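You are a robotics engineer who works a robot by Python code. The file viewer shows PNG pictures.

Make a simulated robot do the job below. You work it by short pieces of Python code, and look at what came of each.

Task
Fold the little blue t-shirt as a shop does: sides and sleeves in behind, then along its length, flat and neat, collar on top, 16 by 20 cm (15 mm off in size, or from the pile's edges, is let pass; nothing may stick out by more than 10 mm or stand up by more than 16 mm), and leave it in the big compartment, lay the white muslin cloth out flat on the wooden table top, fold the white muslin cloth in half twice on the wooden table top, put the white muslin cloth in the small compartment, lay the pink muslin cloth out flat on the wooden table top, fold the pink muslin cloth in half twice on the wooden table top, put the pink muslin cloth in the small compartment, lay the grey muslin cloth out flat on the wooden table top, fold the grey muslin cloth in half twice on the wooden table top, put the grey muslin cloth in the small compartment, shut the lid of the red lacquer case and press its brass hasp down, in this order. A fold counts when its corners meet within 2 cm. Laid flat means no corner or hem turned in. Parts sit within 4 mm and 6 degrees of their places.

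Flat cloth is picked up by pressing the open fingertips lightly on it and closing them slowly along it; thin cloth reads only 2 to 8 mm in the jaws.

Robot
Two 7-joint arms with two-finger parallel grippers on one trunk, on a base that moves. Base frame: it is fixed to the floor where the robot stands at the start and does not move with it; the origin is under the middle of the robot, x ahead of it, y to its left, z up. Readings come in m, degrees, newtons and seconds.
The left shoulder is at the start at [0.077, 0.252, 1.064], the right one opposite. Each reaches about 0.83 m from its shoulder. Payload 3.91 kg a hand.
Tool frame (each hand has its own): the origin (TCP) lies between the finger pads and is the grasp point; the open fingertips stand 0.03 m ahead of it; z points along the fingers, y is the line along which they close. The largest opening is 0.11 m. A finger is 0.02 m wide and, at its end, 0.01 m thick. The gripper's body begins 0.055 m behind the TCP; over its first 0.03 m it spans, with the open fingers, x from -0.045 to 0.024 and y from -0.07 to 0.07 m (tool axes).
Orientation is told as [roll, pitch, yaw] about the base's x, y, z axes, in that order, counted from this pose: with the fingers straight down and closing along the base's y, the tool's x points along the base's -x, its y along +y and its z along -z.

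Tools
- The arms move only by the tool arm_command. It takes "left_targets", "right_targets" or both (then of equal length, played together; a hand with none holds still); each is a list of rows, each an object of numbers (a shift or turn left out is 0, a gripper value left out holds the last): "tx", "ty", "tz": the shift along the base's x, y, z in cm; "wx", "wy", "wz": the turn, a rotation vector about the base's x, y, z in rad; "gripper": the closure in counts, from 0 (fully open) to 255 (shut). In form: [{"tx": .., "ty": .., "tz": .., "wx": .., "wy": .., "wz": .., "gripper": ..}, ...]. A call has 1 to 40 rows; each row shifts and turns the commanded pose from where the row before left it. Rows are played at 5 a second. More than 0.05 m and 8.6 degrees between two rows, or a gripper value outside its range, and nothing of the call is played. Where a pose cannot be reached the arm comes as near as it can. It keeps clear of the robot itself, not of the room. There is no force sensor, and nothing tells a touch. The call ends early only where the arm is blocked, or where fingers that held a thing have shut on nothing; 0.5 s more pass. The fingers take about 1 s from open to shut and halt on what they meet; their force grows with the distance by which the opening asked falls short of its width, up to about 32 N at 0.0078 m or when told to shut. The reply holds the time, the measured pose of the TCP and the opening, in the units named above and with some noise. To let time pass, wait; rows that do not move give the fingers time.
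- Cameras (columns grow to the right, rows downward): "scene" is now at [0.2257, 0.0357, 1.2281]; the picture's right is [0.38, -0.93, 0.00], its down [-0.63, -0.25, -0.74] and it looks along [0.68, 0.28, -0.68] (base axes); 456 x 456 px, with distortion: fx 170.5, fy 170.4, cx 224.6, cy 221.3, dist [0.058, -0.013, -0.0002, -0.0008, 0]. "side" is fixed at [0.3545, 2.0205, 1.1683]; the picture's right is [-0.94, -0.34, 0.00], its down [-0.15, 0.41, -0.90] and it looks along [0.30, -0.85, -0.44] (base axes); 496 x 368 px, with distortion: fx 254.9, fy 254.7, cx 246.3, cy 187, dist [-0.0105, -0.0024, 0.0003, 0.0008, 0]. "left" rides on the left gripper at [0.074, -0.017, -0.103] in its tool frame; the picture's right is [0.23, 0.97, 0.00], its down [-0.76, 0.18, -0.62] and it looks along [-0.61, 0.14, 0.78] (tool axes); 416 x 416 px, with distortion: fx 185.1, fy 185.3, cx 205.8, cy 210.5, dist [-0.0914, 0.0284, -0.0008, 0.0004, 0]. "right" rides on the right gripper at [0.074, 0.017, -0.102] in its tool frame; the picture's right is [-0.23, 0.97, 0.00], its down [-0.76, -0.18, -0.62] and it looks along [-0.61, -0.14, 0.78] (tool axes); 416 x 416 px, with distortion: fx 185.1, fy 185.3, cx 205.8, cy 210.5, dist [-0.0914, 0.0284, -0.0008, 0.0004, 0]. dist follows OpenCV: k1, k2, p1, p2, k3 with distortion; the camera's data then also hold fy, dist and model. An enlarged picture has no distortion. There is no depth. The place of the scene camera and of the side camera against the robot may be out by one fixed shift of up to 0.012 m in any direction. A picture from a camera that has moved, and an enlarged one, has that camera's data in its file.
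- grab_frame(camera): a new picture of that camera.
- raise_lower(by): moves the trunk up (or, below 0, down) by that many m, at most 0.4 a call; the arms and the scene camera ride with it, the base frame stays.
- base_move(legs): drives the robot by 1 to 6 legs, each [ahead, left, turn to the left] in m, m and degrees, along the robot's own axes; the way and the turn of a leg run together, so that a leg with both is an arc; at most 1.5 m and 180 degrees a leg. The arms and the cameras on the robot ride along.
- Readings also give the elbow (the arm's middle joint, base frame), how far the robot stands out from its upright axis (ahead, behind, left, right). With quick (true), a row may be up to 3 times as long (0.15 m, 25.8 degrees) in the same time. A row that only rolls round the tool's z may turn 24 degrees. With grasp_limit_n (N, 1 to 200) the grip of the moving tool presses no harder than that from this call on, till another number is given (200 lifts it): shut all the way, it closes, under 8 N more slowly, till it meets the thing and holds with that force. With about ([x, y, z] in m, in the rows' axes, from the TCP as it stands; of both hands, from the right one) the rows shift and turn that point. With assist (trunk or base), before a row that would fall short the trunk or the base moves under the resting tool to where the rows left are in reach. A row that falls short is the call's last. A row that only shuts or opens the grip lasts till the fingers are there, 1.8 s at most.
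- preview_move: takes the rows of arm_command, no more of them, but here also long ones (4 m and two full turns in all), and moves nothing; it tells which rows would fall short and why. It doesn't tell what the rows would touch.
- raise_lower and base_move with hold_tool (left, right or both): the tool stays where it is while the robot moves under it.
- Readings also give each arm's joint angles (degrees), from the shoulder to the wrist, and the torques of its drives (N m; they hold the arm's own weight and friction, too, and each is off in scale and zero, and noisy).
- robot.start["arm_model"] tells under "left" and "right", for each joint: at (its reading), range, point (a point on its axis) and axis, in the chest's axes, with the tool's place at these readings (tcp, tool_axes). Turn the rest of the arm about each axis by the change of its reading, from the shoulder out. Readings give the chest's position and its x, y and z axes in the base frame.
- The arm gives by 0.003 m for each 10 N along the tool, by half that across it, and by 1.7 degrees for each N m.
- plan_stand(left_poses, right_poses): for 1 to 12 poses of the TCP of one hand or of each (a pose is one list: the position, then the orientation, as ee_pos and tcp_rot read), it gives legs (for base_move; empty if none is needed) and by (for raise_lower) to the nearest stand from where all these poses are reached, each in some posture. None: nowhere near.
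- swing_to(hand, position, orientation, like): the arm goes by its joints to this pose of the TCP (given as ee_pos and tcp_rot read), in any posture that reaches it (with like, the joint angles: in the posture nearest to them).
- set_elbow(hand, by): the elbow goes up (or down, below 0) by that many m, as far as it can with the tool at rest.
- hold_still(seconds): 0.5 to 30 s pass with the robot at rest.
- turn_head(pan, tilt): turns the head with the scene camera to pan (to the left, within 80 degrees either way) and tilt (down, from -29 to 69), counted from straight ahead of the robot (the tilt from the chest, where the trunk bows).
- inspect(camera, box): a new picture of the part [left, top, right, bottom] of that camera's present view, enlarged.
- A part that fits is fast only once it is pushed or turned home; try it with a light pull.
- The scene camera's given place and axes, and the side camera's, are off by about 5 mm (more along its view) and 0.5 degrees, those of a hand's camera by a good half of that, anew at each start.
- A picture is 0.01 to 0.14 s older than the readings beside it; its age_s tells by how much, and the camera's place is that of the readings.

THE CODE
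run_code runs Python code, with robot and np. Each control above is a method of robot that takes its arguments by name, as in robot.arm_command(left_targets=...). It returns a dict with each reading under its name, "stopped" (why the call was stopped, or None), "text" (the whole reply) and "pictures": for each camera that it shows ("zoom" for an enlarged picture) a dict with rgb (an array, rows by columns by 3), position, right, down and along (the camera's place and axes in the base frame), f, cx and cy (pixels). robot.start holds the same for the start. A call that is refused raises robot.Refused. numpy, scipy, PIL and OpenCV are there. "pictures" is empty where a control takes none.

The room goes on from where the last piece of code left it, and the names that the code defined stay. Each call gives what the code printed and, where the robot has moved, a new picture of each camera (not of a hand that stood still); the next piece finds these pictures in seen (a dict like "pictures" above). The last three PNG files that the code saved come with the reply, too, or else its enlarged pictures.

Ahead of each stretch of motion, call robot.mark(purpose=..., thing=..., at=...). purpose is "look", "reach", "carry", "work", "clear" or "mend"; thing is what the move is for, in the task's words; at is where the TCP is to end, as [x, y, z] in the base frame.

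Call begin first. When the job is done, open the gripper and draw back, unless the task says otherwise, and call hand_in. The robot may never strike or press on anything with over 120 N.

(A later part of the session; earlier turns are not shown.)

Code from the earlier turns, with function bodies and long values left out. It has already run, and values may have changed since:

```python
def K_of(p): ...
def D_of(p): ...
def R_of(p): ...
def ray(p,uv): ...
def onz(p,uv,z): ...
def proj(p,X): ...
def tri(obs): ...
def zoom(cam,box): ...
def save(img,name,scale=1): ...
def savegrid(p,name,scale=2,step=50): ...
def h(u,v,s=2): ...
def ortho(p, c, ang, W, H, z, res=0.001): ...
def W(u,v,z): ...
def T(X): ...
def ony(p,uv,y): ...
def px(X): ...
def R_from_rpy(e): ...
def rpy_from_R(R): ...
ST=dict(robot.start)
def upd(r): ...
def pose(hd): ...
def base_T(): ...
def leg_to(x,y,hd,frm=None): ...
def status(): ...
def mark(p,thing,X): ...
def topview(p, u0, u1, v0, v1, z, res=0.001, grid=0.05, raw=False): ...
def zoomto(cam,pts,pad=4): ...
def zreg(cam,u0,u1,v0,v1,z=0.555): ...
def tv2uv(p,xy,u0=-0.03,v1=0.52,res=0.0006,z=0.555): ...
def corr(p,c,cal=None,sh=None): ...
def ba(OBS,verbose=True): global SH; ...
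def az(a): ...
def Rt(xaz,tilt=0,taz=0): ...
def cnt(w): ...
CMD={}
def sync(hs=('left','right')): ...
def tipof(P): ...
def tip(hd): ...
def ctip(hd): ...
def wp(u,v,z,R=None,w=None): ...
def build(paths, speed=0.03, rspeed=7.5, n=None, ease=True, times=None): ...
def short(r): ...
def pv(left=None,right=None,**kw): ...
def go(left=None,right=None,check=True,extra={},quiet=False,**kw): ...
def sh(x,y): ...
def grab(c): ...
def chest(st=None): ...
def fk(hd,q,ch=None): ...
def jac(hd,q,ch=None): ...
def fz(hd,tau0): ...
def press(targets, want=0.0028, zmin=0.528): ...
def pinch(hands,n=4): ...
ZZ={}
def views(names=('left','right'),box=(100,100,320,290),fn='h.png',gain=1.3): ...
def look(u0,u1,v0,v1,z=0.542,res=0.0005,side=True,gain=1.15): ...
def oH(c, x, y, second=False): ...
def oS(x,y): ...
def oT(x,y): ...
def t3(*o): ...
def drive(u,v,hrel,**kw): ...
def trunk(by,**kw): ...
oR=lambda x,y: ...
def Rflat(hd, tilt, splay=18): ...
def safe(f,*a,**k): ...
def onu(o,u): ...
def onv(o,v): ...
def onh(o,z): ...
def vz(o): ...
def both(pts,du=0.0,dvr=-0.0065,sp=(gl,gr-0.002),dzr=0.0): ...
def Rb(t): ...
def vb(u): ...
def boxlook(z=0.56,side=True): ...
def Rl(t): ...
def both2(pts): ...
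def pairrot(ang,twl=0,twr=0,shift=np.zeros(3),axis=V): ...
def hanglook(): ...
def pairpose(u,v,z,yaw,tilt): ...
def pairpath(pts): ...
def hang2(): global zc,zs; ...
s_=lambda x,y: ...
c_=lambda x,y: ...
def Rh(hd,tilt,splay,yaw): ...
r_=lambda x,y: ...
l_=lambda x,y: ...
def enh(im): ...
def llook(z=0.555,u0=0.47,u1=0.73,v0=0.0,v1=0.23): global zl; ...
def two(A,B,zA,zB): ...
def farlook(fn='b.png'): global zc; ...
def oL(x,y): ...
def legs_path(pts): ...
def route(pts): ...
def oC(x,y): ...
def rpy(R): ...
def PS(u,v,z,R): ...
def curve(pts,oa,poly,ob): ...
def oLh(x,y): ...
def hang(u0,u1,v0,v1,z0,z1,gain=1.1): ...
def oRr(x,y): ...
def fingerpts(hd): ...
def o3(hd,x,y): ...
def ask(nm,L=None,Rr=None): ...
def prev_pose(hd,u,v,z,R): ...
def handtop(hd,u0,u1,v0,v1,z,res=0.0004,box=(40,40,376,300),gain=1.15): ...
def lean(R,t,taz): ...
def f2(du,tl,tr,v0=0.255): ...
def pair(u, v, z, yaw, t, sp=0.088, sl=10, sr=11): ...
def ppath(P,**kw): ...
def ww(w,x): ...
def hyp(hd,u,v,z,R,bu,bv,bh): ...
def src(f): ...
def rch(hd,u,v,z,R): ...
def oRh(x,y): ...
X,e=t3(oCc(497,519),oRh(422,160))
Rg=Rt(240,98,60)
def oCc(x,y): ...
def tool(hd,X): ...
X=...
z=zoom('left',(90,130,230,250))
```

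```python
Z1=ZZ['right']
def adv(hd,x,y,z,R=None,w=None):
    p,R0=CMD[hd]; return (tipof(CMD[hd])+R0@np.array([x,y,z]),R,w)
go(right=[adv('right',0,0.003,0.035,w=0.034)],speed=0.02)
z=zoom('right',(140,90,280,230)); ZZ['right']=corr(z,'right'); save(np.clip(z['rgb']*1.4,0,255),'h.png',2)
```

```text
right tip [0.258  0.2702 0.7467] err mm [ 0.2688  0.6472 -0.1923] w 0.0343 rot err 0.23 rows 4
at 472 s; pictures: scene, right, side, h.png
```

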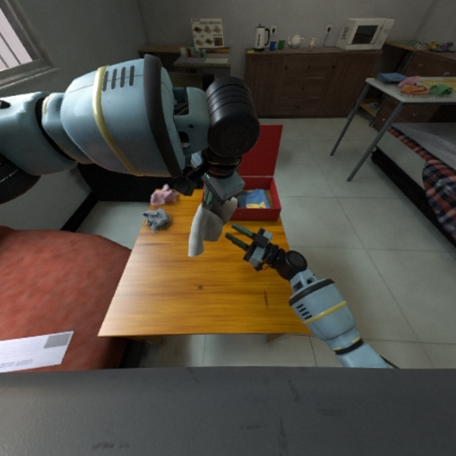

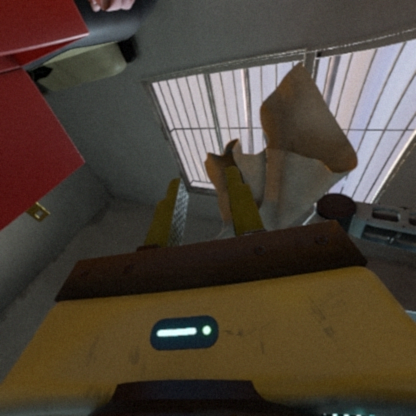

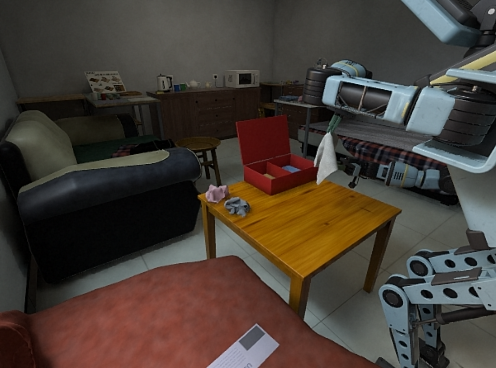

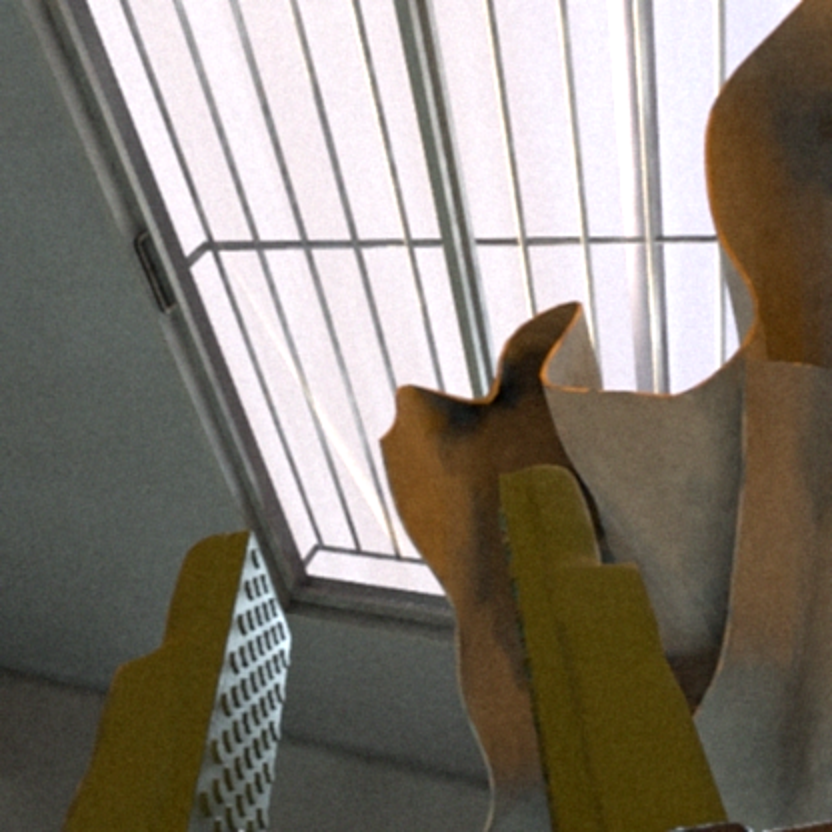

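```python
def o1(x,y): return (Z1,h(x,y,2))
for nm,a,b in [('corner',(399,350),(380,441)),('hem1',(415,314),(400,386)),('hem2',(490,327),(487,400)),('loop',(571,243),(579,302)),('ret',(538,303),(542,378)),('C3',(712,258),(752,338))]:
    X,e=t3(o1(*a),oRh(*b)); print(nm,X.round(4),e,tool('right',X))
curve([(400,520),(455,605),(465,700)],oRh,[(399,350),(415,420),(460,490),(468,580),(494,660),(490,710),(445,770)],o1)
```

```text
corner [0.2628 0.2838 0.7379] [0.3 0.3] [0.0107 0.0026 0.0128]
hem1 [0.2758 0.3112 0.7466] [0.2 0.2] [0.0064 0.005  0.0439]
hem2 [0.2627 0.317  0.7521] [0.3 0.3] [0.0008 0.0193 0.0433]
loop [0.2534 0.339  0.7457] [0.2 0.2] [0.0092 0.0383 0.0566]
ret [0.2494 0.3124 0.7442] [0.2 0.2] [0.0071 0.0286 0.0316]
C3 [0.2143 0.3044 0.7313] [0.3 0.3] [0.0164 0.0549 0.0056]
(400, 520) [418. 424.] [0.2635 0.2847 0.7535] [0. 0.]
(455, 605) [463. 523.] [0.2797 0.3175 0.8045] [0. 0.]
(465, 700) [473. 594.] [0.2598 0.2844 0.7946] [0. 0.]
at 472 s; pictures: none, as the robot has not moved
```

```python
go(right=[adv('right',0.0005,0.001,0.035,w=0.028)],speed=0.018)
go(right=[(None,None,0.0)],n=3,ease=False)
z=zoom('right',(140,90,280,230)); ZZ['right']=corr(z,'right'); save(np.clip(z['rgb']*1.4,0,255),'h.png',2)
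```

```text
right tip [0.2748 0.3003 0.7513] err mm [0.5842 0.1805 0.0836] w 0.0291 rot err 0.3 rows 4
right tip [0.2748 0.3003 0.7513] err mm [0.5842 0.1805 0.0836] w 0.0018 rot err 0.3 rows 3
at 474 s; pictures: scene, right, side, h.png
```

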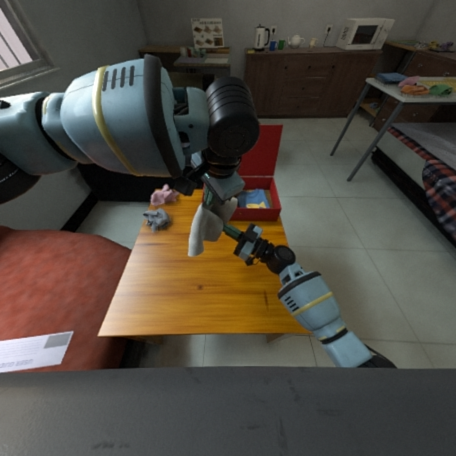

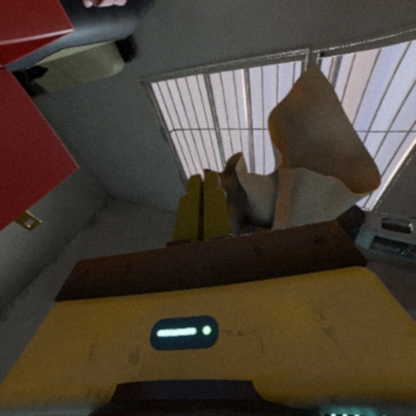

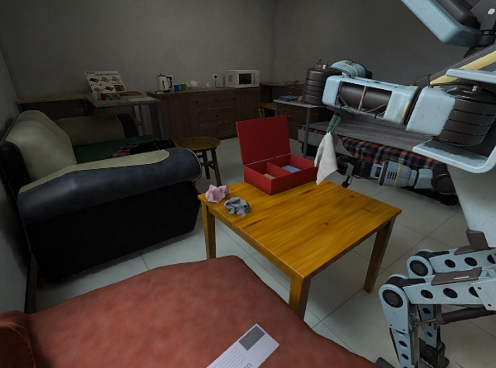

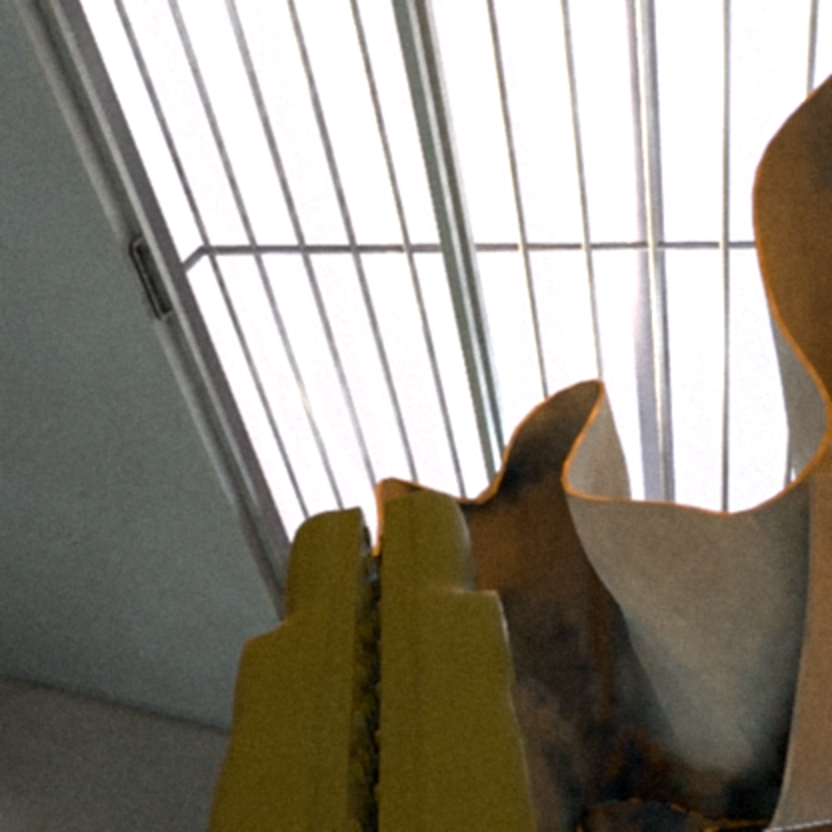

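```python
mark('mend','white muslin cloth',W(0.25,0.20,0.91))
go(left=[wp(0.24,0.34,0.895,Rt(105,15,330)),wp(0.24,0.345,0.87,Rt(90,25,270))],
   right=[wp(0.265,0.25,0.80,Rt(255,55,75)),wp(0.25,0.205,0.875,Rt(270,12,90))],speed=0.03)
go(left=[wp(0.24,0.345,0.87,None,0.034),wp(0.24,0.39,0.86,Rt(90,40,270),0.04),wp(0.245,0.40,0.76,Rt(90,70,270),0.042)],
   right=[wp(0.25,0.205,0.878),wp(0.25,0.21,0.90,Rt(270,5,90)),wp(0.25,0.215,0.915,Rt(270,0,90))],times=[3,3,5])
hang(0.14,0.36,0.10,0.36,0.55,0.93)
z=zoom('left',(80,80,340,300)); ZZ['left']=corr(z,'left'); save(np.clip(z['rgb']*1.3,0,255),'h.png',2)
```

```text
left tip [0.24   0.3455 0.87  ] err mm [-0.0162  0.474   0.0108] w 0.0018 rot err 0.17 rows 14
right tip [0.2497 0.2052 0.8751] err mm [-0.2622  0.2208  0.0556] w 0.0018 rot err 0.1 rows 14
left tip [0.2448 0.4008 0.7597] err mm [-0.241   0.7921 -0.3111] w 0.0411 rot err 0.21 rows 13
right tip [0.2502 0.2146 0.9146] err mm [ 0.2486 -0.388  -0.3995] w 0.0018 rot err 0.32 rows 13
at 482 s; pictures: scene, right, left, side, b.png, a.png, h.png
```

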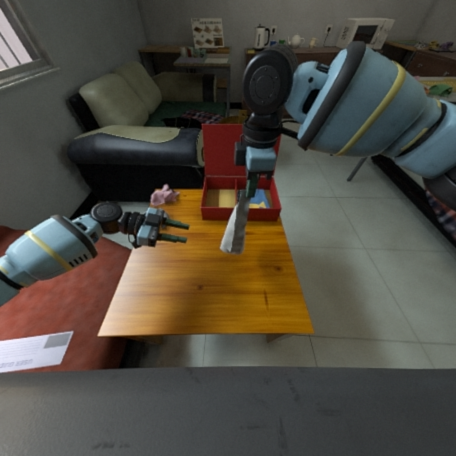

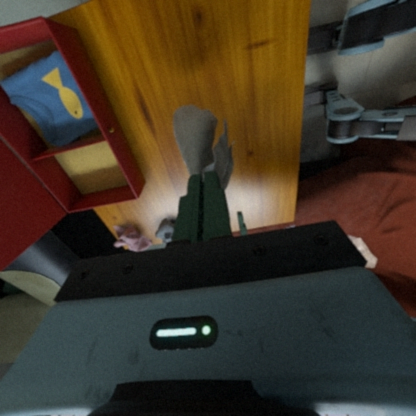

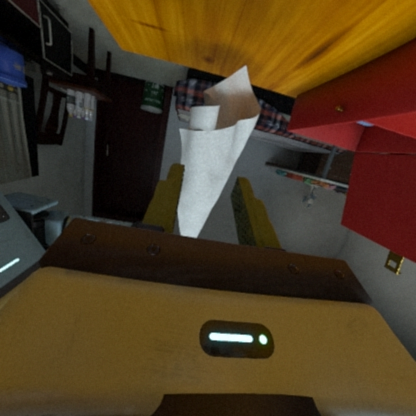

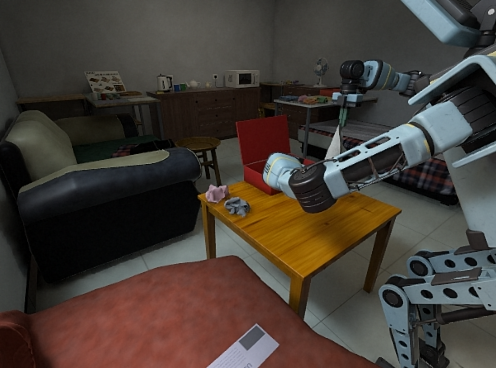

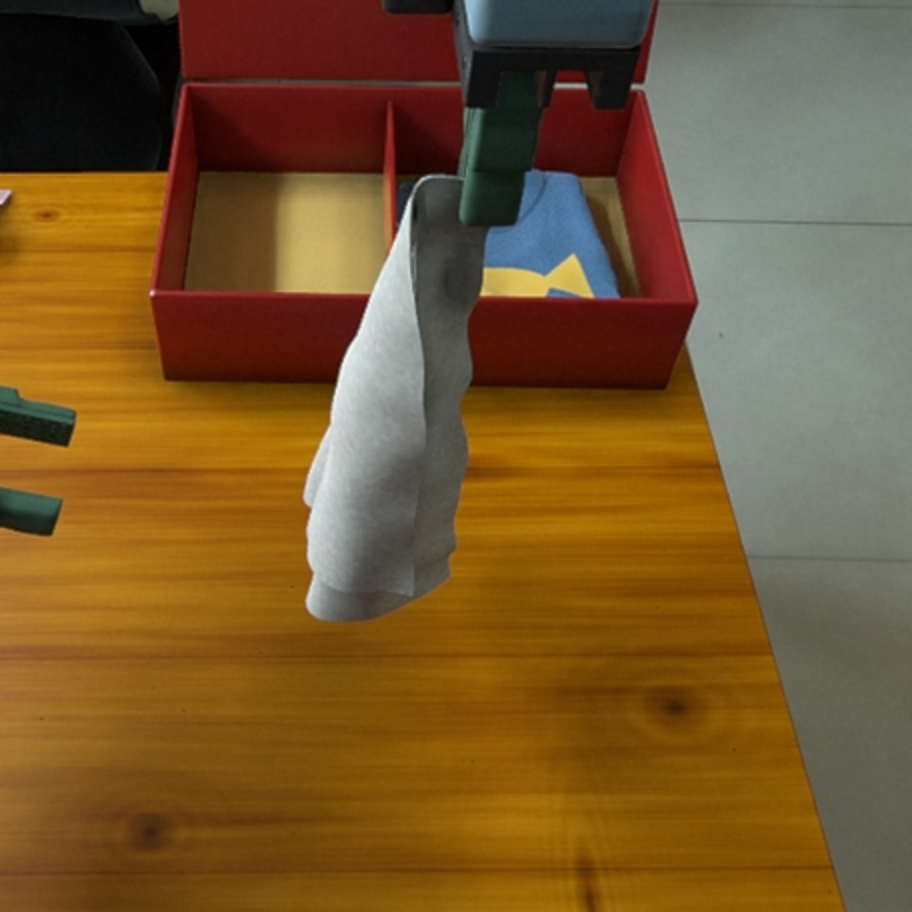

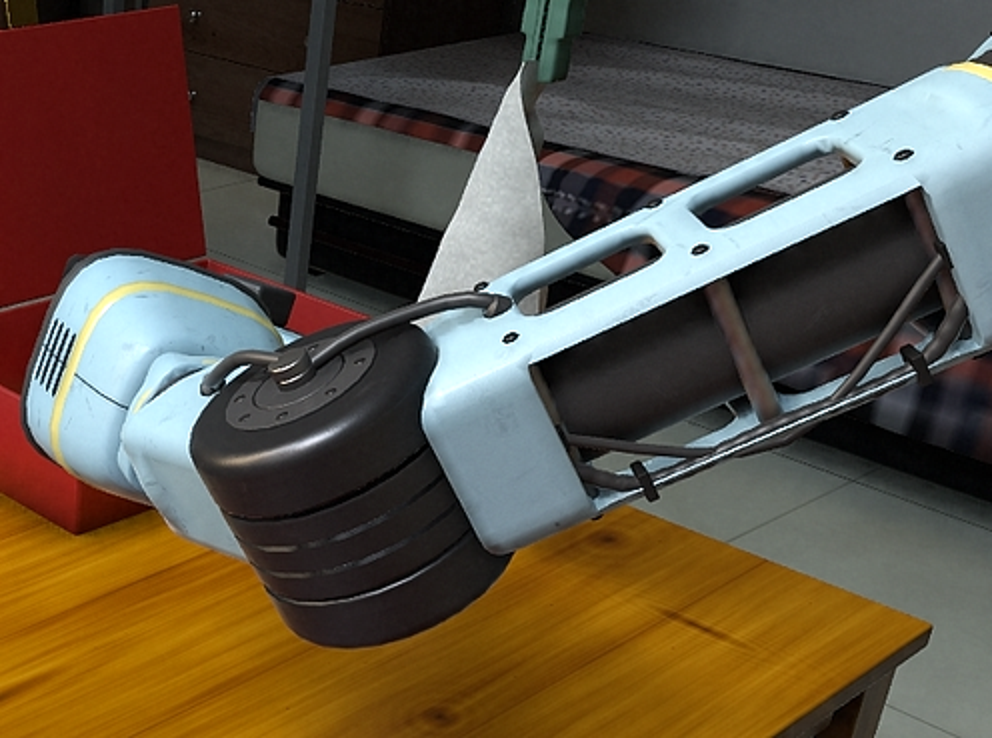

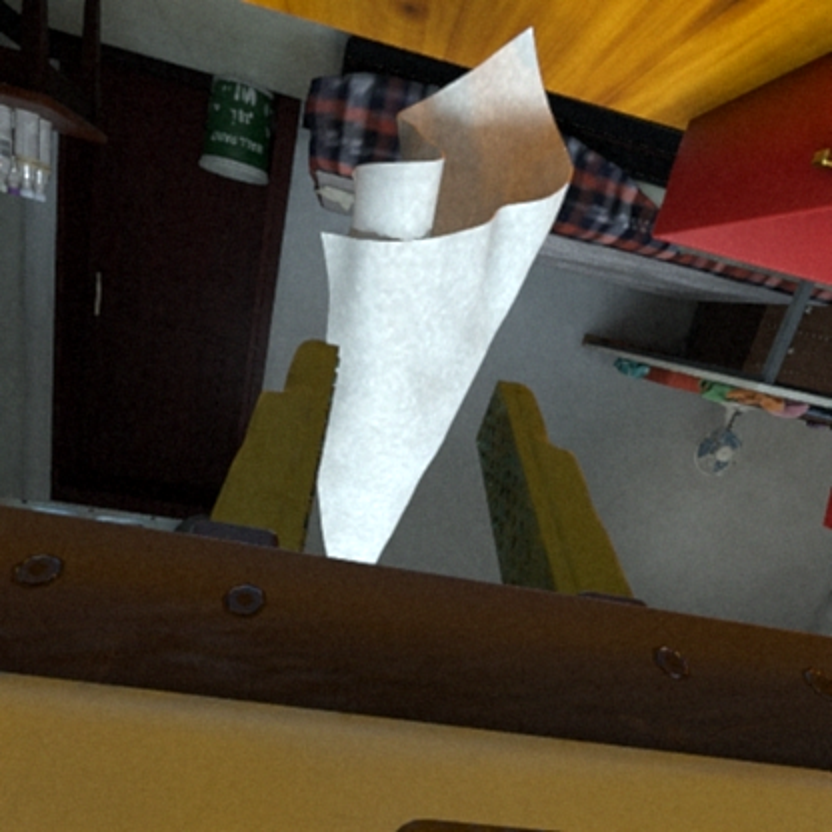

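```python
print((proj(ZZ['scene'],fingerpts('left'))*2).round())
print('C1',t3(oC(414,595),oLh(322,233)))
curve([(360,238),(400,240),(440,237)],oLh,[(414,595),(370,594),(335,587),(314,570),(308,545)],oC)
curve([(330,300),(330,380)],oLh,[(414,595),(416,520),(425,440),(422,350)],oC)
print('inner');curve([(356,168),(400,161),(443,158)],oLh,[(450,577),(400,605),(360,620),(325,620),(307,600)],oC)
print(tip('right'),ST['right_joint angles'],ST['left_joint angles'])
z=zoom('right',(150,80,270,200)); ZZ['right']=corr(z,'right'); save(np.clip(z['rgb']*1.6,0,255),'c.png',2)
```

```text
[[ 48. 510.]
 [ 45. 528.]
 [ 56. 487.]
 [ 61. 440.]
 [ 63. 424.]
 [ 68. 416.]]
C1 (array([0.2005, 0.2325, 0.7123]), array([0.3, 0.3]))
(360, 238) [311. 558.] [0.2202 0.2817 0.7141] [0.1 0.1]
(400, 240) [308. 545.] [0.2348 0.2834 0.7093] [3.5 3.5]
(440, 237) [308. 545.] [0.2469 0.2839 0.7011] [9.3 9.3]
(330, 300) [415. 544.] [0.2099 0.2333 0.7438] [0.2 0.2]
(330, 380) [421. 477.] [0.2176 0.2331 0.7862] [0. 0.]
inner
(356, 168) [394. 607.] [0.212  0.2398 0.6801] [0.1 0.1]
(400, 161) [438. 584.] [0.2333 0.215  0.6669] [0.1 0.1]
(443, 158) [450. 577.] [0.2512 0.2064 0.655 ] [5.9 5.9]
[0.2502 0.2146 0.9146] [123.5, 18.4, -79.2, 86.2, 90.4, -100.9, -21.8] [76.6, 44.4, -58.6, 82.3, 131.1, -58.5, -86.5]
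at 484 s; pictures: c.png
```

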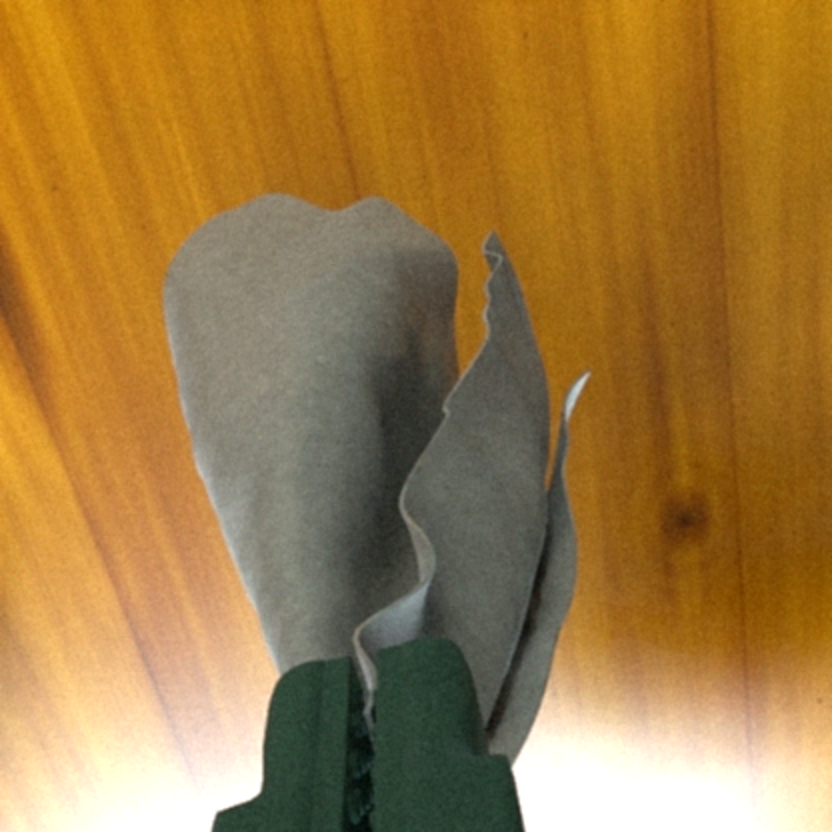

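```python
mark('reach','white muslin cloth',W(0.275,0.215,0.72))
Rg=Rt(108,90,288)
go(right=[wp(0.24,0.212,0.915,Rt(195)),wp(0.225,0.21,0.915,Rt(122))],left=[wp(0.243,0.37,0.735,Rt(100,82,280)),wp(0.255,0.293,0.722,Rg,0.03)],speed=0.03,rspeed=7.5)
z=zoom('left',(130,90,290,250)); ZZ['left']=corr(z,'left'); save(np.clip(z['rgb']*1.3,0,255),'h.png',2)
z=zoom('right',(130,80,290,240)); ZZ['right']=corr(z,'right'); save(np.clip(z['rgb']*1.5,0,255),'c.png',2)
ZZ['scene']=corr(zoomto('scene',[W(u,v,z) for u in(0.2,0.3) for v in(0.15,0.32) for z in(0.66,0.8)]),'scene'); save(ZZ['scene']['rgb'],'b.png',2)
```

```text
left tip [0.2543 0.2935 0.7214] err mm [-0.6645  0.5011 -0.5645] w 0.032 rot err 0.2 rows 22
right tip [0.2248 0.2102 0.9147] err mm [-0.1858  0.2181 -0.2999] w 0.0018 rot err 0.17 rows 22
at 490 s; pictures: scene, right, left, side, h.png, c.png, b.png
```

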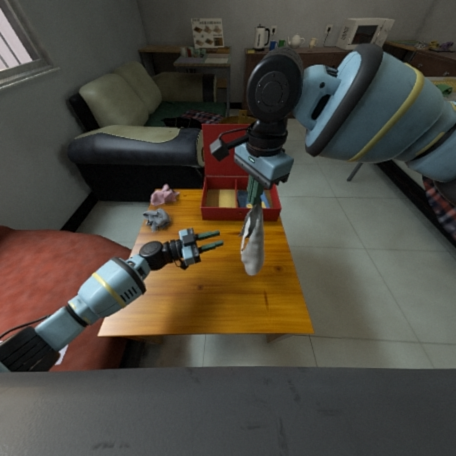

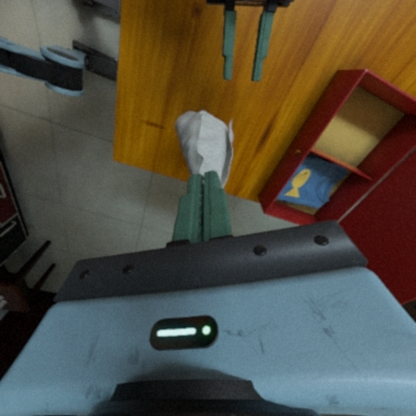

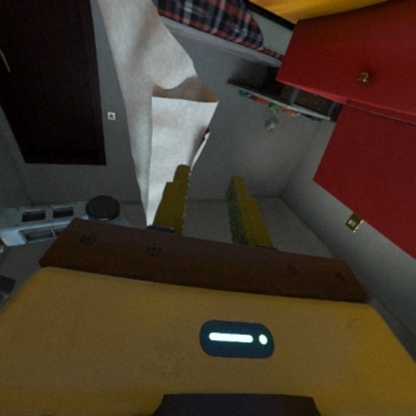

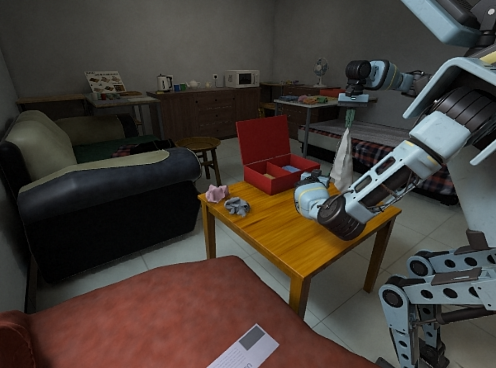

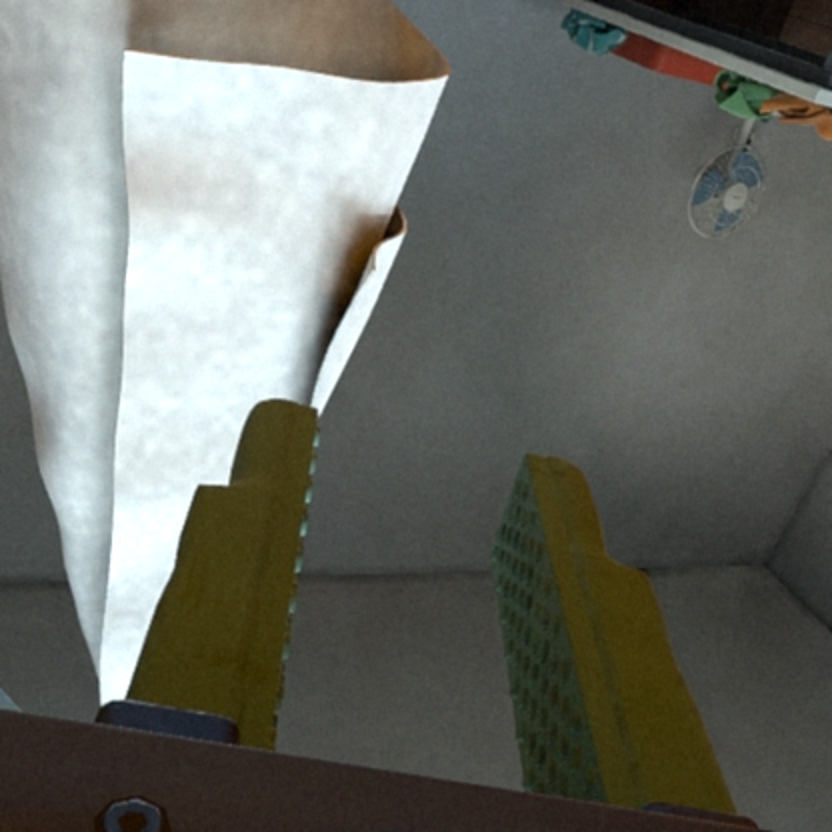

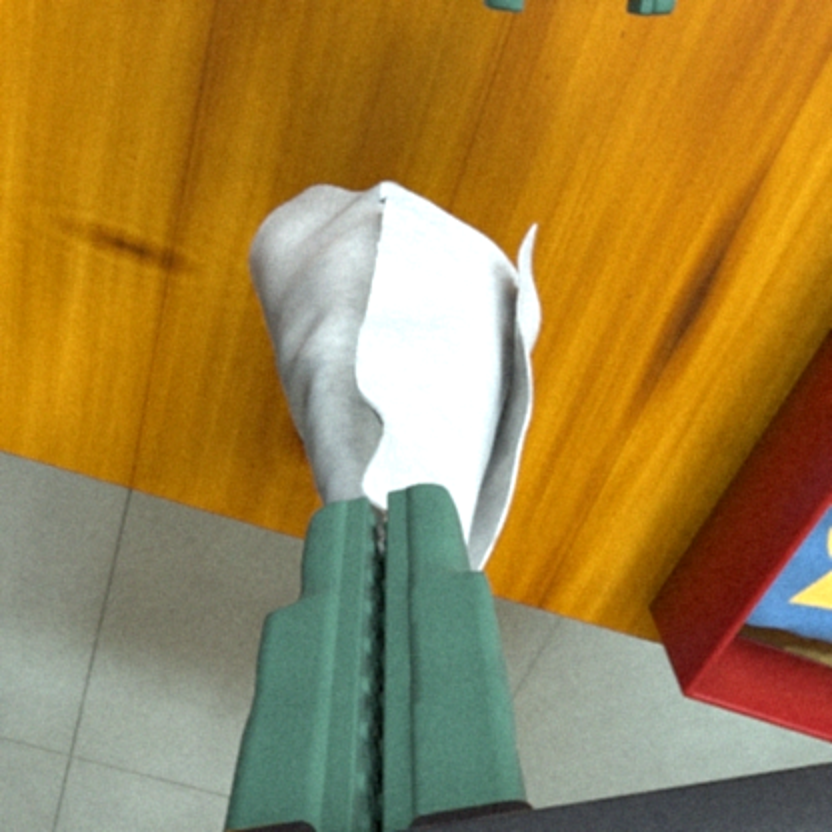

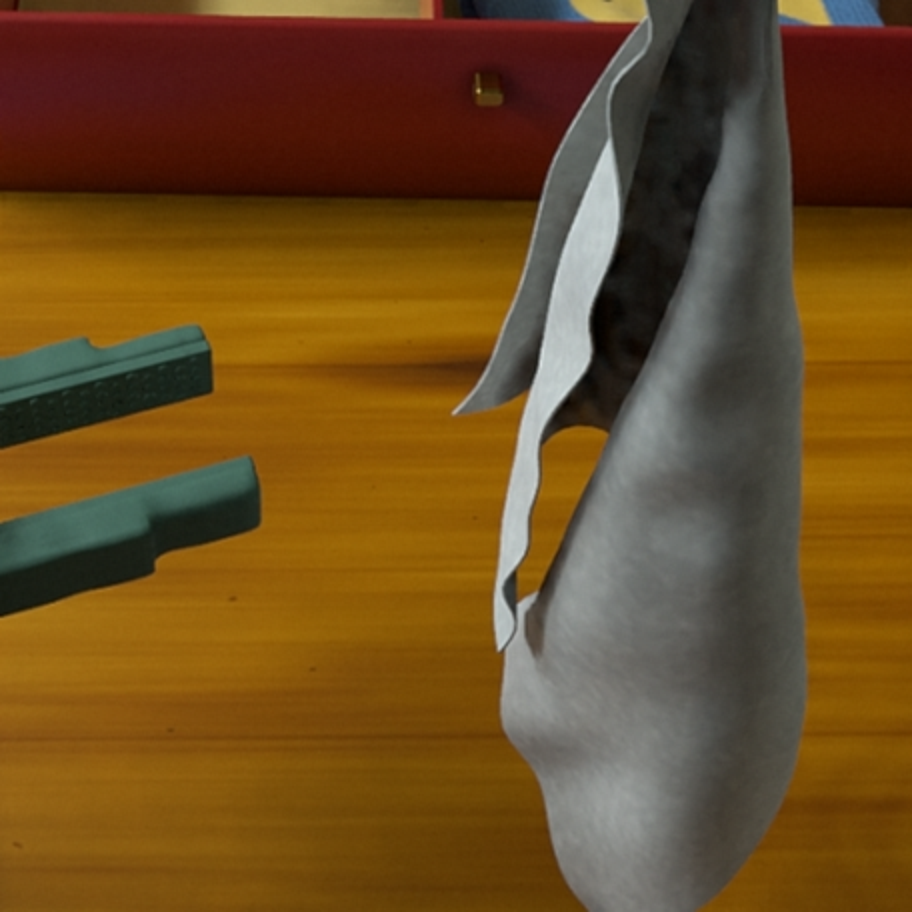

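```python
fp=(proj(ZZ['scene'],fingerpts('left'))*2).round(); print(fp)
X,e=t3(oC(454,413),oLh(373,268)); print(X,e,tool('left',X))
X,e=t3(oRh(535,224),oLh(373,268)); print(X,e,tool('left',X))
curve([(380,245),(403,232)],oLh,[(454,413),(490,409),(528,391),(570,370)],oC)
curve([(345,315),(325,360)],oLh,[(454,413),(485,370),(522,285),(540,210)],oC)
z=zoom('left',(180,115,230,165)); save(np.clip(z['rgb']*1.1,0,255),'c.png',2)
```

```text
[[243. 483.]
 [255. 515.]
 [242. 438.]
 [206. 384.]
 [195. 355.]
 [204. 339.]]
[0.2622 0.2337 0.7075] [0.9 0.9] [ 0.0139 -0.0109  0.0593]
[0.2682 0.2285 0.7098] [4.6 4.6] [ 0.0115 -0.0068  0.0661]
(380, 245) [521. 394.] [0.2687 0.2162 0.7076] [0.2 0.2]
(403, 232) [476. 411.] [0.2685 0.2277 0.7008] [0. 0.]
(345, 315) [455. 412.] [0.2572 0.2347 0.7168] [0. 0.]
(325, 360) [471. 389.] [0.256  0.2313 0.7285] [0. 0.]
at 491 s; pictures: c.png
```

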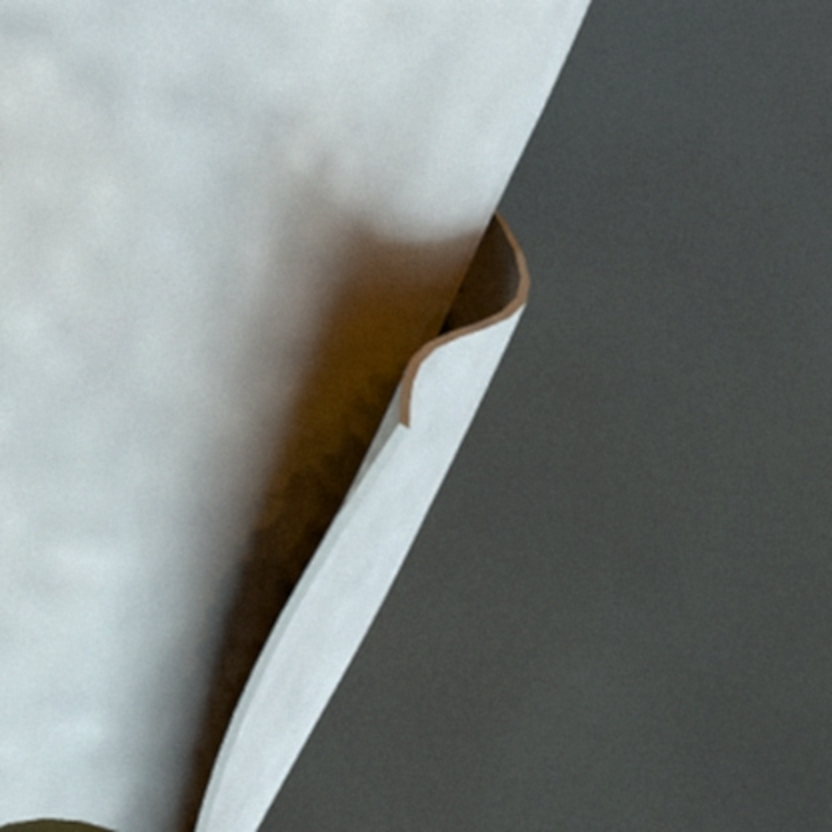

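```python
Z1=ZZ['left']
go(left=[adv('left',0.002,-0.006,0.042,w=0.02)],speed=0.02)
z=zoom('left',(130,90,290,250)); ZZ['left']=corr(z,'left'); save(np.clip(z['rgb']*1.15,0,255),'h.png',2)
ZZ['scene']=corr(zoomto('scene',[W(u,v,z) for u in(0.22,0.29) for v in(0.19,0.28) for z in(0.68,0.76)]),'scene'); save(ZZ['scene']['rgb'],'b.png',2)
```

```text
left tip [0.2628 0.2517 0.7203] err mm [0.5712 0.4499 0.3002] w 0.019 rot err 0.14 rows 4
at 493 s; pictures: scene, left, side, h.png, b.png
```

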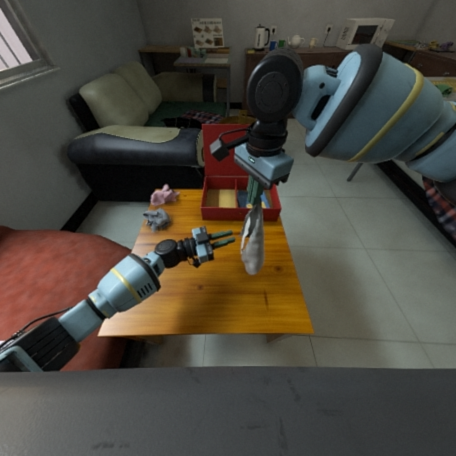

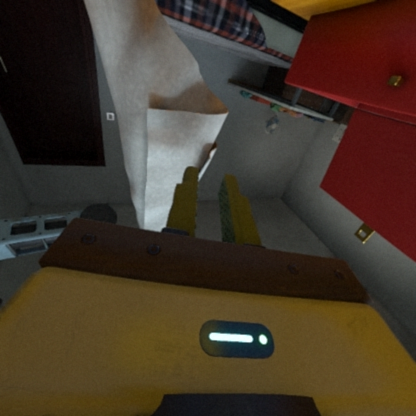

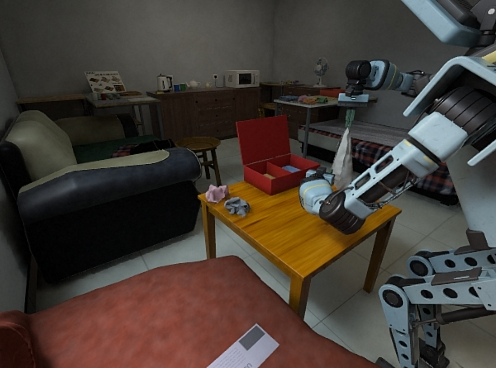

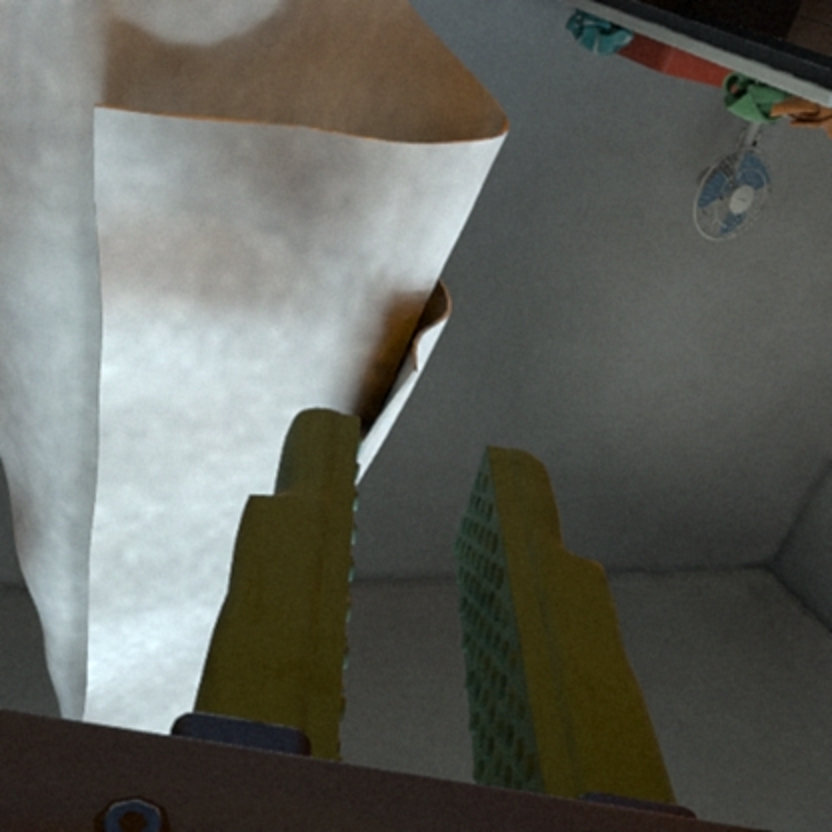

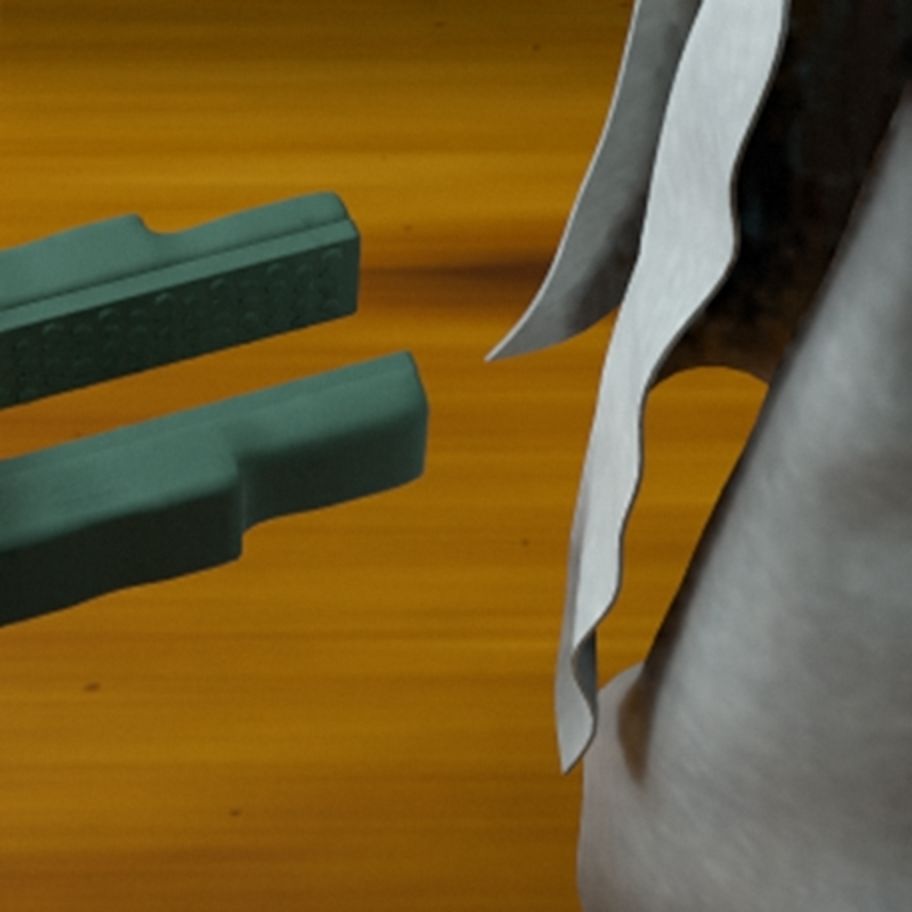

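```python
for nm,a,b in [('corner',(374,271),(416,371)),('hem1',(380,245),(420,333)),('hem2',(405,230),(449,312)),('innerC',(124,50),(95,107))]:
    X,e=t3(o1(*a),oLh(*b)); print(nm,X.round(4),e,tool('left',X))
curve([(385,415),(365,450)],oLh,[(374,271),(345,315),(322,362),(312,400)],o1)
```

```text
corner [0.256  0.2514 0.7011] [1.1 1.1] [ 0.0192 -0.0065 -0.0019]
hem1 [0.2603 0.2402 0.6997] [1.1 1.1] [ 0.0206 -0.006   0.0101]
hem2 [0.266  0.2367 0.6972] [1.1 1.1] [ 0.0231 -0.0016  0.0152]
innerC [0.2132 0.2142 0.681 ] [0.2 0.2] [ 0.0394 -0.0587  0.0201]
(385, 415) [359. 294.] [0.2489 0.2628 0.7023] [0. 0.]
(365, 450) [342. 320.] [0.2453 0.2672 0.7054] [0. 0.]
at 493 s; pictures: none, as the robot has not moved
```

```python
fp=(proj(ZZ['scene'],fingerpts('left'))*2).round(); print(fp)
off=np.mean([np.array([410,352])-fp[2],np.array([357,312])-fp[3],np.array([357,232])-fp[5]],0); print(off)
def oCc(x,y): return oC(x-off[0],y-off[1])
X,e=t3(oCc(486,360),oLh(416,371)); print(X,e,tool('left',X))
for p in [(385,415),(365,450)]:
    r=[t3(oLh(*p),oCc(*q)) for q in np.linspace([486,360],[560,250],30)]+[t3(oLh(*p),oCc(*q)) for q in np.linspace([560,250],[625,60],30)]
    i=np.argmin([e[1][0] for e in r]); print(tool('left',r[i][0]),r[i][1])
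```

```text
[[390. 398.]
 [414. 454.]
 [395. 318.]
 [345. 295.]
 [323. 243.]
 [349. 214.]]
[11.6667 23.    ]
[0.2652 0.2355 0.7081] [0.8 0.8] [ 0.0122 -0.0028  0.0161]
[ 0.0046 -0.0069  0.0137] [0.2 0.2]
[-0.0029 -0.009   0.0144] [0. 0.]
at 493 s; pictures: none, as the robot has not moved
```

```python
go(left=[adv('left',0.003,-0.004,0.012),adv('left',0.003,-0.004,0.035)],speed=0.014)
z=zoom('left',(130,90,290,250)); ZZ['left']=corr(z,'left'); im1=np.clip(z['rgb']*1.15,0,255)
s1=zoomto('scene',[W(u,v,z) for u in(0.22,0.29) for v in(0.19,0.28) for z in(0.68,0.76)])['rgb']
save(im1,'h.png',2); save(s1,'b.png',2)
```

```text
left tip [0.2696 0.2172 0.7169] err mm [ 0.2664  0.5544 -0.0962] w 0.019 rot err 0.1 rows 5
at 494 s; pictures: scene, left, side, h.png, b.png
```

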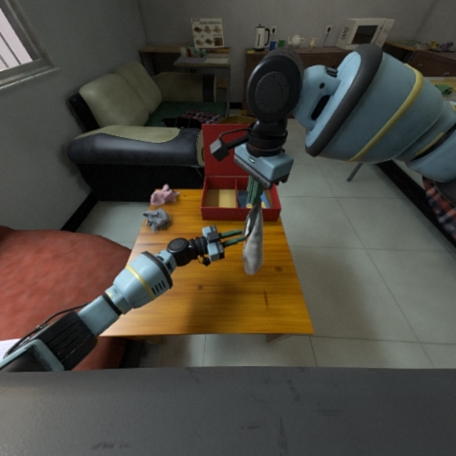

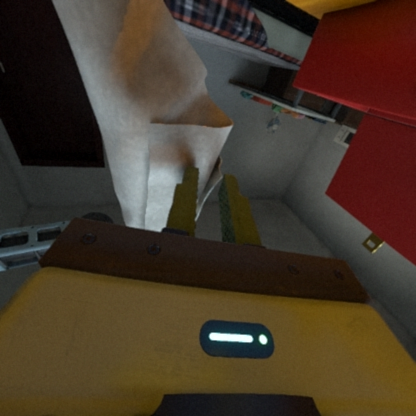

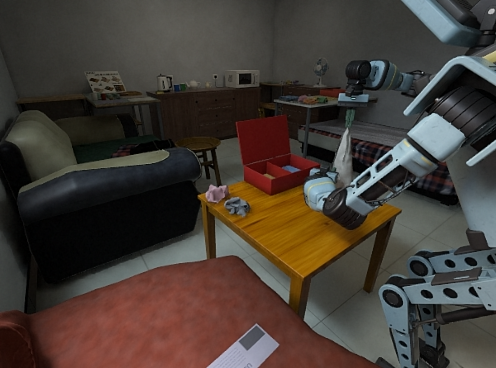

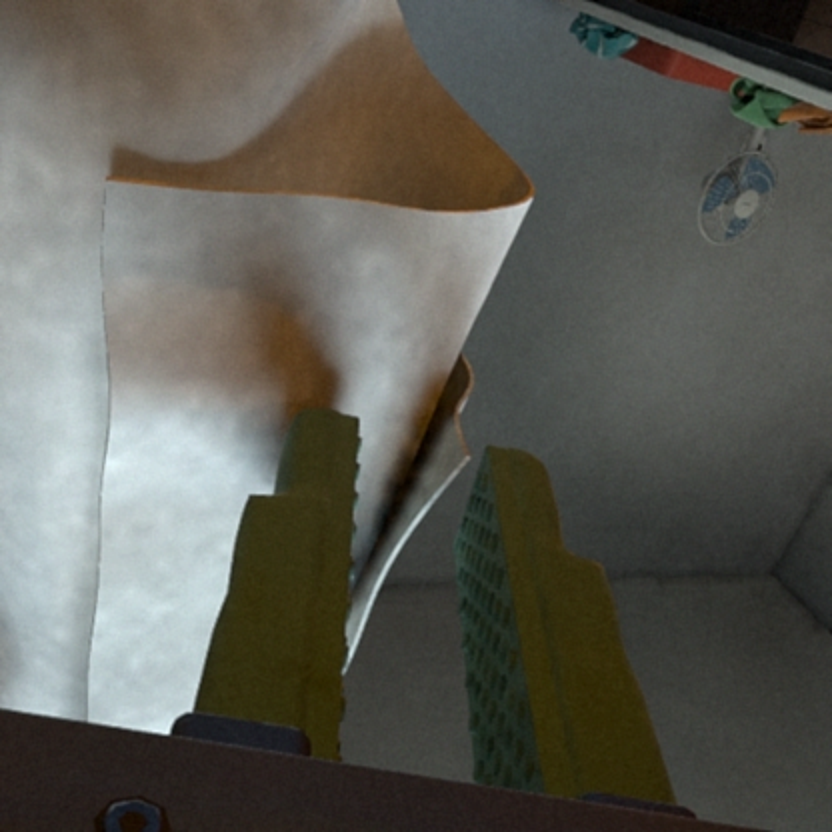

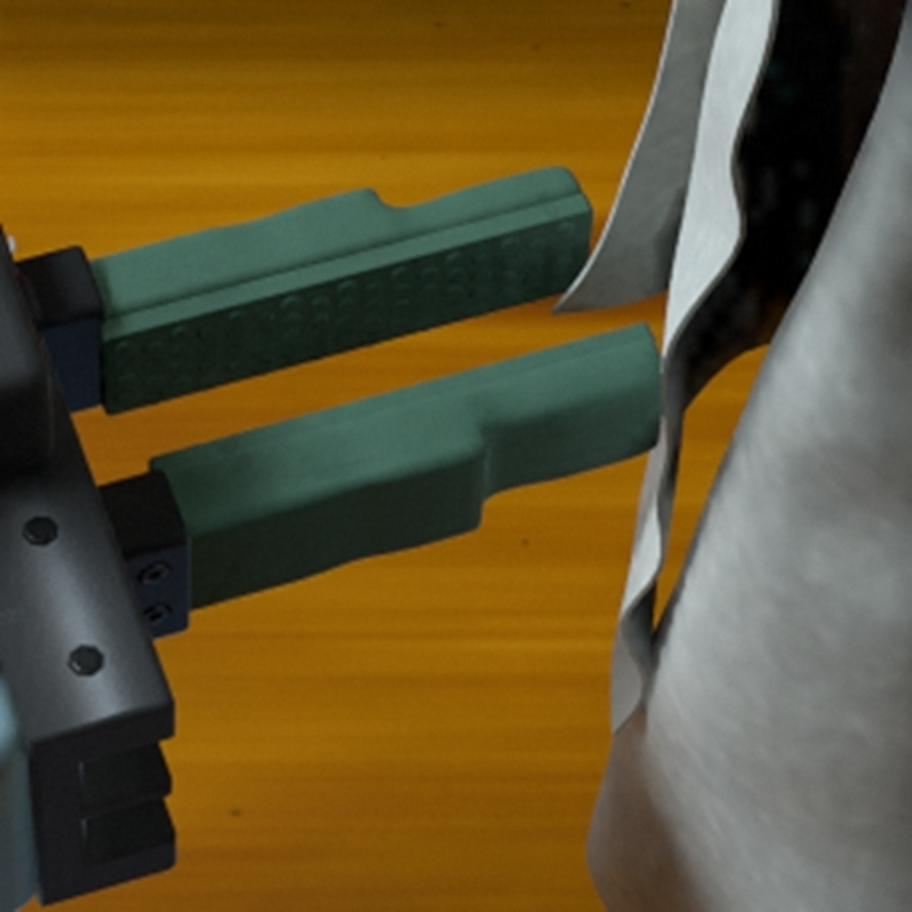

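```python
go(left=[adv('left',0.001,0.009,0.003),adv('left',0.001,0.012,0.014)],speed=0.008)
z=zoom('left',(130,90,290,250)); ZZ['left']=corr(z,'left'); im1=np.clip(z['rgb']*1.15,0,255)
s1=zoomto('scene',[W(u,v,z) for u in(0.23,0.30) for v in(0.18,0.27) for z in(0.68,0.76)])['rgb']
save(im1,'h.png',2); save(s1,'b.png',2)
```

```text
left tip [0.2854 0.2078 0.7158] err mm [ 0.4259  0.76   -0.1922] w 0.019 rot err 0.1 rows 5
at 496 s; pictures: scene, left, side, h.png, b.png
```

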